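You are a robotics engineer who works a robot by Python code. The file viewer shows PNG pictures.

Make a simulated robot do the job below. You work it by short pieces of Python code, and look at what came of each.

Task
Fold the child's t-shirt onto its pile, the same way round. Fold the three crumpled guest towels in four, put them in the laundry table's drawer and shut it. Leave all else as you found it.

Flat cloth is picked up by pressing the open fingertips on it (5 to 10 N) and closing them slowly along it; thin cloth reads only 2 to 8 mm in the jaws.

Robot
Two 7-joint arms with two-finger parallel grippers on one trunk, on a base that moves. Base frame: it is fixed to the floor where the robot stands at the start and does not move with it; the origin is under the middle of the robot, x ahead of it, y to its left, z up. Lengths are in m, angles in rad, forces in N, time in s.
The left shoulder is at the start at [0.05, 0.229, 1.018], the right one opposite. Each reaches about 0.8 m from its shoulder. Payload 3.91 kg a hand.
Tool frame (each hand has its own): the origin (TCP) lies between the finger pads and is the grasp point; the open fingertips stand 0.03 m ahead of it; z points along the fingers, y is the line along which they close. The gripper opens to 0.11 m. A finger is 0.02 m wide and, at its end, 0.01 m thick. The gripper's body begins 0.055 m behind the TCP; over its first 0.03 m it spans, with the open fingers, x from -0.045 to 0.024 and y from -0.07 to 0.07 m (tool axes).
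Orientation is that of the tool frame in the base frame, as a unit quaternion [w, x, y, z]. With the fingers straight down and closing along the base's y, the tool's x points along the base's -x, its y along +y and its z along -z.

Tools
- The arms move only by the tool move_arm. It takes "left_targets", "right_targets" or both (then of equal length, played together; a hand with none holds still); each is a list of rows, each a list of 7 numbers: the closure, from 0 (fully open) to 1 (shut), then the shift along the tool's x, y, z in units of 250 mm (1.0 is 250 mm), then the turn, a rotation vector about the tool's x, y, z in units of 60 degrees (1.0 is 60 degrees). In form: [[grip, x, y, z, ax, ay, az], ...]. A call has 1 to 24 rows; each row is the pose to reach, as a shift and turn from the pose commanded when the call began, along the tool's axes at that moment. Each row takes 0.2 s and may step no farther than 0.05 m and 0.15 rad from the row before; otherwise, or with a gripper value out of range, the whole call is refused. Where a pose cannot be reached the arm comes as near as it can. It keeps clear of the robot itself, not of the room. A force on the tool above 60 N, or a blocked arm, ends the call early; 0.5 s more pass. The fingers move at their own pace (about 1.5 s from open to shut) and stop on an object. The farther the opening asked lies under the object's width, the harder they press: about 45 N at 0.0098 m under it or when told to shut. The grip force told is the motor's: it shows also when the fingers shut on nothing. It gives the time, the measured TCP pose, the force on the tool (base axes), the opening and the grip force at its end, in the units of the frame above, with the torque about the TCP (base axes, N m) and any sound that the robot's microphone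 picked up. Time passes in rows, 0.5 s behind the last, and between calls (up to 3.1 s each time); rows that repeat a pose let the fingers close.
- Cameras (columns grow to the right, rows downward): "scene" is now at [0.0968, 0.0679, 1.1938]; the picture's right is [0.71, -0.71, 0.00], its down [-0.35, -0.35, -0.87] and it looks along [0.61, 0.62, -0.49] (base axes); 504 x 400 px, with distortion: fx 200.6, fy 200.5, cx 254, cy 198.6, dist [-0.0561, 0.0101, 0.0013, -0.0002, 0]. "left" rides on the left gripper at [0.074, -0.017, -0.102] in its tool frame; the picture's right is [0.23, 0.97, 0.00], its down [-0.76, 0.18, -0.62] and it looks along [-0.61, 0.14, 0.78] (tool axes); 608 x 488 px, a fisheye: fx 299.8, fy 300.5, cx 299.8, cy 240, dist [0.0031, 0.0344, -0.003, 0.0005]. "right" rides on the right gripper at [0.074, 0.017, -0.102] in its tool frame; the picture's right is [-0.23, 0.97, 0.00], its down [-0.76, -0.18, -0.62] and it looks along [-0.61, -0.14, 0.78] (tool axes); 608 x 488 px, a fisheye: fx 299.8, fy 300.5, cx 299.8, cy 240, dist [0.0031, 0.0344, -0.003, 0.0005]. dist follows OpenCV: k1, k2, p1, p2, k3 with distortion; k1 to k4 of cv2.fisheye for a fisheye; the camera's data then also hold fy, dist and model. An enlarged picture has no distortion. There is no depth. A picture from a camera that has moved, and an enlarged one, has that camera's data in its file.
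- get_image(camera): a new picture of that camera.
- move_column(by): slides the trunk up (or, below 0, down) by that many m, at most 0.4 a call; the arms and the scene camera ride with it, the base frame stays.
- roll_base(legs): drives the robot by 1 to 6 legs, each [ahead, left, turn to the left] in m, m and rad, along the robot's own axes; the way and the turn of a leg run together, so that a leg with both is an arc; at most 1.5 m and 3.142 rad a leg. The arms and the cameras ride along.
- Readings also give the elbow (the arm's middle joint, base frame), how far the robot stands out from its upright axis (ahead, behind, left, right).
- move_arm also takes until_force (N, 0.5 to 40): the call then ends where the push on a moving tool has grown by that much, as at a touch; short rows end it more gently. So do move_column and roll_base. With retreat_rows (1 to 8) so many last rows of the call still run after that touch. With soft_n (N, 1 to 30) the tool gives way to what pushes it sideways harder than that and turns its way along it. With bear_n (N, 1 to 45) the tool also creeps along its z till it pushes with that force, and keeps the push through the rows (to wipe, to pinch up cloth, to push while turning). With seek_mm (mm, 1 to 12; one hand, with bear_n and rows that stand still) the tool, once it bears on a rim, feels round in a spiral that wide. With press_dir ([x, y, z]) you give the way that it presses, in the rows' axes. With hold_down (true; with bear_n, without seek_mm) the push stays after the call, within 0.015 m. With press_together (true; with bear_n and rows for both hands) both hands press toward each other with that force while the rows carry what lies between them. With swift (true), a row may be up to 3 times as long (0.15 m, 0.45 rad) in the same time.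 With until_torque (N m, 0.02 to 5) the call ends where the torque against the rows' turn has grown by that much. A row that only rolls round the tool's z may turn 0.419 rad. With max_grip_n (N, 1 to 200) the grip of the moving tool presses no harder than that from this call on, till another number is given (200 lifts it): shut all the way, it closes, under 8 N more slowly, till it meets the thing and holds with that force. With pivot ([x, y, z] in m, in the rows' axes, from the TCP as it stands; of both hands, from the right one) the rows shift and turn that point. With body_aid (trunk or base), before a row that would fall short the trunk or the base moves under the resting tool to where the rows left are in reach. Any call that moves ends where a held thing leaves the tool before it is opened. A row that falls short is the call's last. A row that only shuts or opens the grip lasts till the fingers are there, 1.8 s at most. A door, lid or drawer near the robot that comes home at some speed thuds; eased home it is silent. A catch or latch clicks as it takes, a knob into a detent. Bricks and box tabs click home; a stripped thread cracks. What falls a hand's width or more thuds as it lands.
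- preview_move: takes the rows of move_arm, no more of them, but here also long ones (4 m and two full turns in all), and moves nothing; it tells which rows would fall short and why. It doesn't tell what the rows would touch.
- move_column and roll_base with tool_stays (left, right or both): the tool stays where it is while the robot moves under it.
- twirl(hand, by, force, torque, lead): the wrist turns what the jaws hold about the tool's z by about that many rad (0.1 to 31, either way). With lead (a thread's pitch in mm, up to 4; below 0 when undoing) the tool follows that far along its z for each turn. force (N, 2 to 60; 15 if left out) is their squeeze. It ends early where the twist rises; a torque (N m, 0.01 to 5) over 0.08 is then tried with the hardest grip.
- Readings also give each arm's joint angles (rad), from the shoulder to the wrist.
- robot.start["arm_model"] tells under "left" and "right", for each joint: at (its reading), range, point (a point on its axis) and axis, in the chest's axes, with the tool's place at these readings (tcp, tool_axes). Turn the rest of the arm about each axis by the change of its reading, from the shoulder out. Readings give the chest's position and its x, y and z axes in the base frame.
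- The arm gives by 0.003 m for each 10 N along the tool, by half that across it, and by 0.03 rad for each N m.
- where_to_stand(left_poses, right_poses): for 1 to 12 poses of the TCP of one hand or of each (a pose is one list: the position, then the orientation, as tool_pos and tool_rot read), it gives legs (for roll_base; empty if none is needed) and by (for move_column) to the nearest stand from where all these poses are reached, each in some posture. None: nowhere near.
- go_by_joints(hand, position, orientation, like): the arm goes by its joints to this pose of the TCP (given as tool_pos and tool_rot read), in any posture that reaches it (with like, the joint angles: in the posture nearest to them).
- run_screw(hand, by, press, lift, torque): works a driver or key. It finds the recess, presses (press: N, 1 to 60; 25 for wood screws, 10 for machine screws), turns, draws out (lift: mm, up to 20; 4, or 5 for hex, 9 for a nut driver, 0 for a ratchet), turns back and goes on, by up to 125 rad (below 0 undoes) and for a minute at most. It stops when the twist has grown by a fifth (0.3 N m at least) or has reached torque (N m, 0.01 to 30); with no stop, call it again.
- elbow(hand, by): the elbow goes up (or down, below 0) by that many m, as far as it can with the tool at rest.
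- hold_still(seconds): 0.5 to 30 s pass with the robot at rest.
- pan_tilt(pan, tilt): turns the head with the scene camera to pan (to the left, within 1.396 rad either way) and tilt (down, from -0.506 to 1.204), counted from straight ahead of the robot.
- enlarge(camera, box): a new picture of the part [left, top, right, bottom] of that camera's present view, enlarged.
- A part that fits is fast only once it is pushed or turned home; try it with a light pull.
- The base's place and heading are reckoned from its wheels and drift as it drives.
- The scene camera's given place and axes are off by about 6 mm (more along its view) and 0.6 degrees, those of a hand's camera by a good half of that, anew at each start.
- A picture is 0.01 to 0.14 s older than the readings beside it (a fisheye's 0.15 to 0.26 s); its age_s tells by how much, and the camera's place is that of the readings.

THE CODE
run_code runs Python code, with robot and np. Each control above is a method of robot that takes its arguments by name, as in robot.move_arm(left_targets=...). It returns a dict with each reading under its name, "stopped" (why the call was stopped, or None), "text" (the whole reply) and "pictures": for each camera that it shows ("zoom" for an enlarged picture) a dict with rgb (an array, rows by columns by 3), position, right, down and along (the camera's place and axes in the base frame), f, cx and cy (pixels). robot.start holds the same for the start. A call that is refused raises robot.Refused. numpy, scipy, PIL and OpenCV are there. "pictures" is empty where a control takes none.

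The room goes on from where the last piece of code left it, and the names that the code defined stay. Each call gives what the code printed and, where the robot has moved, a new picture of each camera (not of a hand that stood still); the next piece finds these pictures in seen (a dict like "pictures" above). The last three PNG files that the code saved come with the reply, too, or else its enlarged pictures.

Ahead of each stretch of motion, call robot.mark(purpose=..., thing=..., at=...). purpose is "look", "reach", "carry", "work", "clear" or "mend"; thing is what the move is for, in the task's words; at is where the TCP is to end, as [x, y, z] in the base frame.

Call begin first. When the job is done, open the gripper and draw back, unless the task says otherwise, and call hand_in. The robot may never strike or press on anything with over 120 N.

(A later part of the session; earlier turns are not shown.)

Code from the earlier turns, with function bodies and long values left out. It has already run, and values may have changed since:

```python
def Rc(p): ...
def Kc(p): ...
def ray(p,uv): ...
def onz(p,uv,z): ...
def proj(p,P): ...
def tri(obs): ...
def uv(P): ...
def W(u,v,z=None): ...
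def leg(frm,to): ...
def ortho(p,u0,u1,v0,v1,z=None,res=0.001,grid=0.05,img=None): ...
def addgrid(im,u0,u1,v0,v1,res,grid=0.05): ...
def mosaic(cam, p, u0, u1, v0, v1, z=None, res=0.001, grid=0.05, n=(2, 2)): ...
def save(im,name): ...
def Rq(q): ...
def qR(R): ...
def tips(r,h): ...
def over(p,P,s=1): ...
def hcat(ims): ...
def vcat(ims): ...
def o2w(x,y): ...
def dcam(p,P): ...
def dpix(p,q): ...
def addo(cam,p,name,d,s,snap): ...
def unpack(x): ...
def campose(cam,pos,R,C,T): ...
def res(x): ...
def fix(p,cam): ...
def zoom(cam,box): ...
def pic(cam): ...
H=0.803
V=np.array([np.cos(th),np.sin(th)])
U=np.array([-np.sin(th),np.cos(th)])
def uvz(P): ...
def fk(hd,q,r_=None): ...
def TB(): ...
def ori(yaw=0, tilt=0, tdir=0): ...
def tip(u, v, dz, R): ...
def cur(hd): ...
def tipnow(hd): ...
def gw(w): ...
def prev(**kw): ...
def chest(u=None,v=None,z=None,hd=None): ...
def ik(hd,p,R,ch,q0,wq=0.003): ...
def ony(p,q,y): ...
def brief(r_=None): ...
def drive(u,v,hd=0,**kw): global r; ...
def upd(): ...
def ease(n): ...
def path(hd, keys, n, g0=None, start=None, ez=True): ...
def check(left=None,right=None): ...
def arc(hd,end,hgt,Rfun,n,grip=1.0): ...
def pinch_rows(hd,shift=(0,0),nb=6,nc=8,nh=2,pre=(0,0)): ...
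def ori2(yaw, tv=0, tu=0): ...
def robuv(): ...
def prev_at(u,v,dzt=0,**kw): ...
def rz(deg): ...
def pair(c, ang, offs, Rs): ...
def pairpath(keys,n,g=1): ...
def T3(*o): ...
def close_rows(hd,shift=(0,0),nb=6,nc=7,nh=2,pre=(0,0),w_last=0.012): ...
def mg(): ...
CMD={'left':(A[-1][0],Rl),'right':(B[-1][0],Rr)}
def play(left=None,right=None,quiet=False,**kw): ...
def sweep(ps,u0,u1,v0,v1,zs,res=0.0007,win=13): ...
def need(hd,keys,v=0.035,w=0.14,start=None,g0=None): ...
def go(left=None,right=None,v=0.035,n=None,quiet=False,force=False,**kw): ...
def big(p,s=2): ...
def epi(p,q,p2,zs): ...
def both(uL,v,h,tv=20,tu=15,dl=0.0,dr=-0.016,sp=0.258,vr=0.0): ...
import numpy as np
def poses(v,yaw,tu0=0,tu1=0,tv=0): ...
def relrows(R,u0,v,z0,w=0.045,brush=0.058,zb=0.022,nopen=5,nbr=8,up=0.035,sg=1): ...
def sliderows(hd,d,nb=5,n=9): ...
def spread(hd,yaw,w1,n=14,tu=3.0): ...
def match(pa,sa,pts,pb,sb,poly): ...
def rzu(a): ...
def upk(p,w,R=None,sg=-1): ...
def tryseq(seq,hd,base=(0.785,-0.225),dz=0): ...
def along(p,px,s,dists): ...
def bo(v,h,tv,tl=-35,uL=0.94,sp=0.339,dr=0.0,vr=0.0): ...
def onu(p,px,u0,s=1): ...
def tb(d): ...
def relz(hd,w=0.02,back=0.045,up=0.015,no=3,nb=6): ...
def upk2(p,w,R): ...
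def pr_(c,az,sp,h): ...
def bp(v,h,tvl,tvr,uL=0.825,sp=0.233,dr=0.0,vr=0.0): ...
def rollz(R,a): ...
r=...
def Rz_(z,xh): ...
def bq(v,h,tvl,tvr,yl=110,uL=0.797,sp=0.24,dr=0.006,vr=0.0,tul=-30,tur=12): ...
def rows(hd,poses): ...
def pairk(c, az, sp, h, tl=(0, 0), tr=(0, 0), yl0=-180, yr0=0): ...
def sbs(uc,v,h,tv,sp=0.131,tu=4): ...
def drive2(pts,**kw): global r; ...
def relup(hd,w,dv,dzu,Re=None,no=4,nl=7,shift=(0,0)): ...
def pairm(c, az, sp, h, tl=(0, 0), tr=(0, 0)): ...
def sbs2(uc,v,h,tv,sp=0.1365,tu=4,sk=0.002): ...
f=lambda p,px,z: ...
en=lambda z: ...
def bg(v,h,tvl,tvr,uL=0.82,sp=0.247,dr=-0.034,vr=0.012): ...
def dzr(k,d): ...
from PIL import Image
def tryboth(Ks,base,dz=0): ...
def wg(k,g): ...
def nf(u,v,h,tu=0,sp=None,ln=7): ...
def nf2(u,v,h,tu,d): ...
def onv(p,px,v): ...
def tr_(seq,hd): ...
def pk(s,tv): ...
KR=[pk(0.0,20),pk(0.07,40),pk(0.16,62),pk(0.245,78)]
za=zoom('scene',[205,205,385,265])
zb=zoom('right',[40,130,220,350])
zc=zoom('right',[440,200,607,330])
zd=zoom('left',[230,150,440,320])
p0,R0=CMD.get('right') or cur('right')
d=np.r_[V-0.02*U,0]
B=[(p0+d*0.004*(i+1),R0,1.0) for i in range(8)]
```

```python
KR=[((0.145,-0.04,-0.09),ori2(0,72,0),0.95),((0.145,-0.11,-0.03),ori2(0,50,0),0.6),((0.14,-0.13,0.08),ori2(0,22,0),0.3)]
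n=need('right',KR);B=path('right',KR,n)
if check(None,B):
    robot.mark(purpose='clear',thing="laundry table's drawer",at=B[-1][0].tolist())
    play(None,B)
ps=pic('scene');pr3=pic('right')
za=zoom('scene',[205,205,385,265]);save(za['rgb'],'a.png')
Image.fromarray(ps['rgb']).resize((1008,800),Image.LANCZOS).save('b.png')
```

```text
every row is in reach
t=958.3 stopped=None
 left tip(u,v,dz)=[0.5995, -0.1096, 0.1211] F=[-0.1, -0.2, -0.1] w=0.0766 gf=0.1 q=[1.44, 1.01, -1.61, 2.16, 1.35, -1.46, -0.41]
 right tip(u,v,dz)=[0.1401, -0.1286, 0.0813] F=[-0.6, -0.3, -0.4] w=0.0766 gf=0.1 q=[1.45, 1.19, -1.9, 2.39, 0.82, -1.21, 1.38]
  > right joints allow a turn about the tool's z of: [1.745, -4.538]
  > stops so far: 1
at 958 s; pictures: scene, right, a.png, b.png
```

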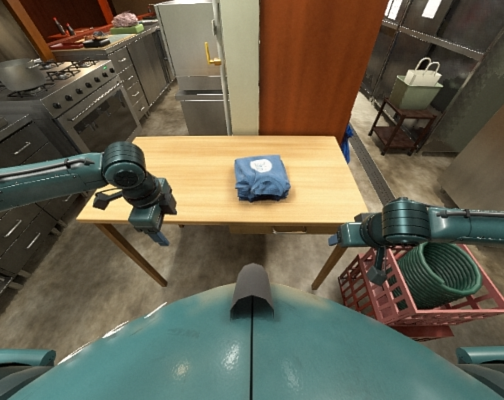

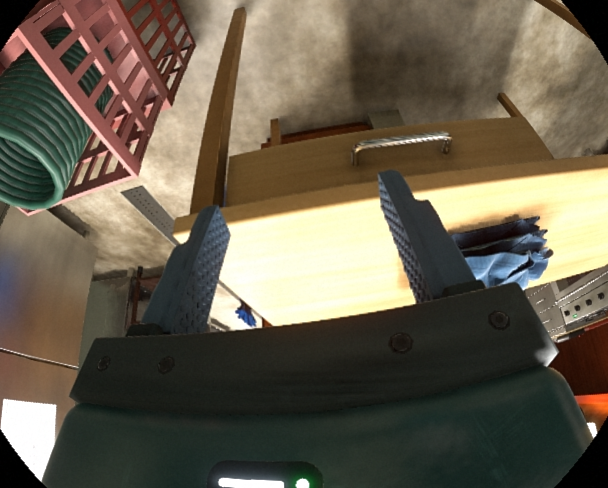

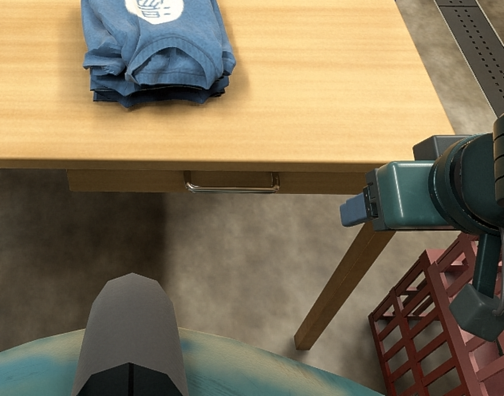

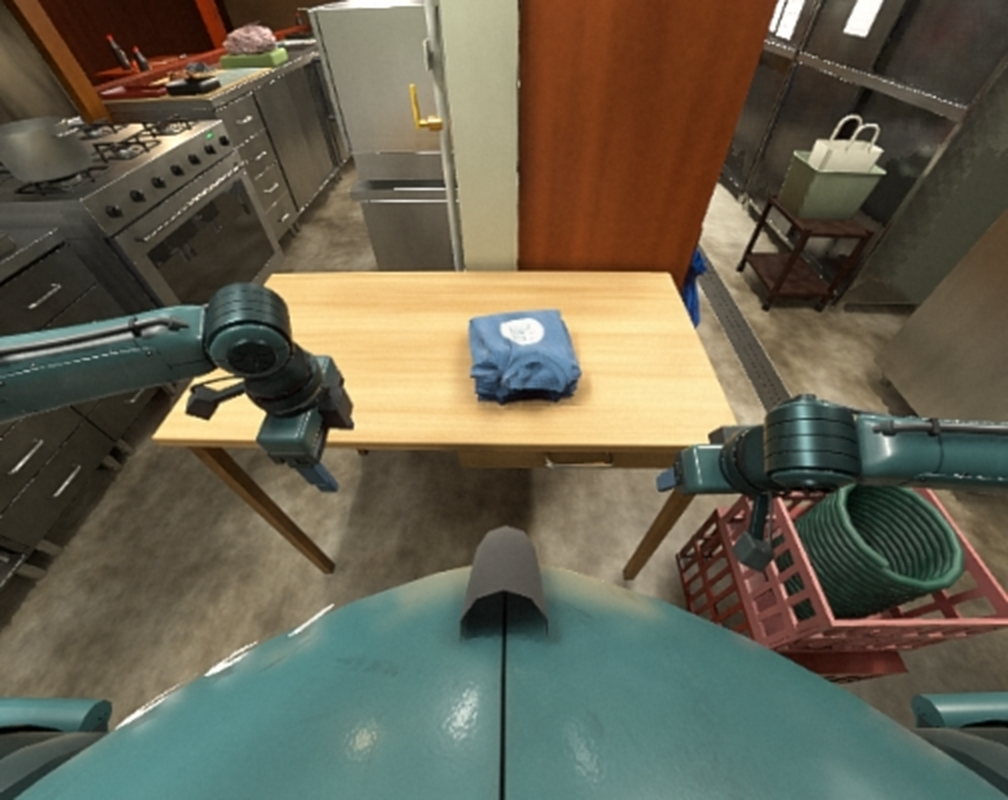

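```python
zb=zoom('right',[335,110,475,190]);save(zb['rgb'],'a.png')
for px in[(354,164),(446,152)]:
    print(np.round(uv(onz(pr3,np.array([px],float),H-0.090)),4))
```

```text
[[0.189 0.036]]
[[0.3138 0.0404]]
at 958 s; pictures: a.png
```

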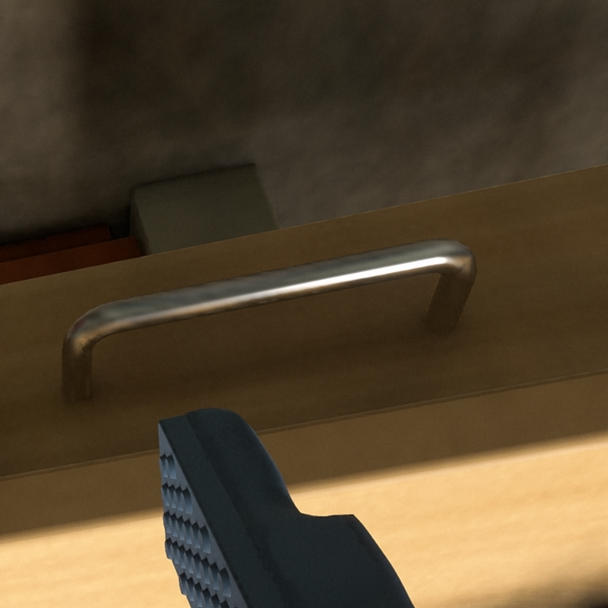

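Request:
hand_in()

```text
Handed in.
```

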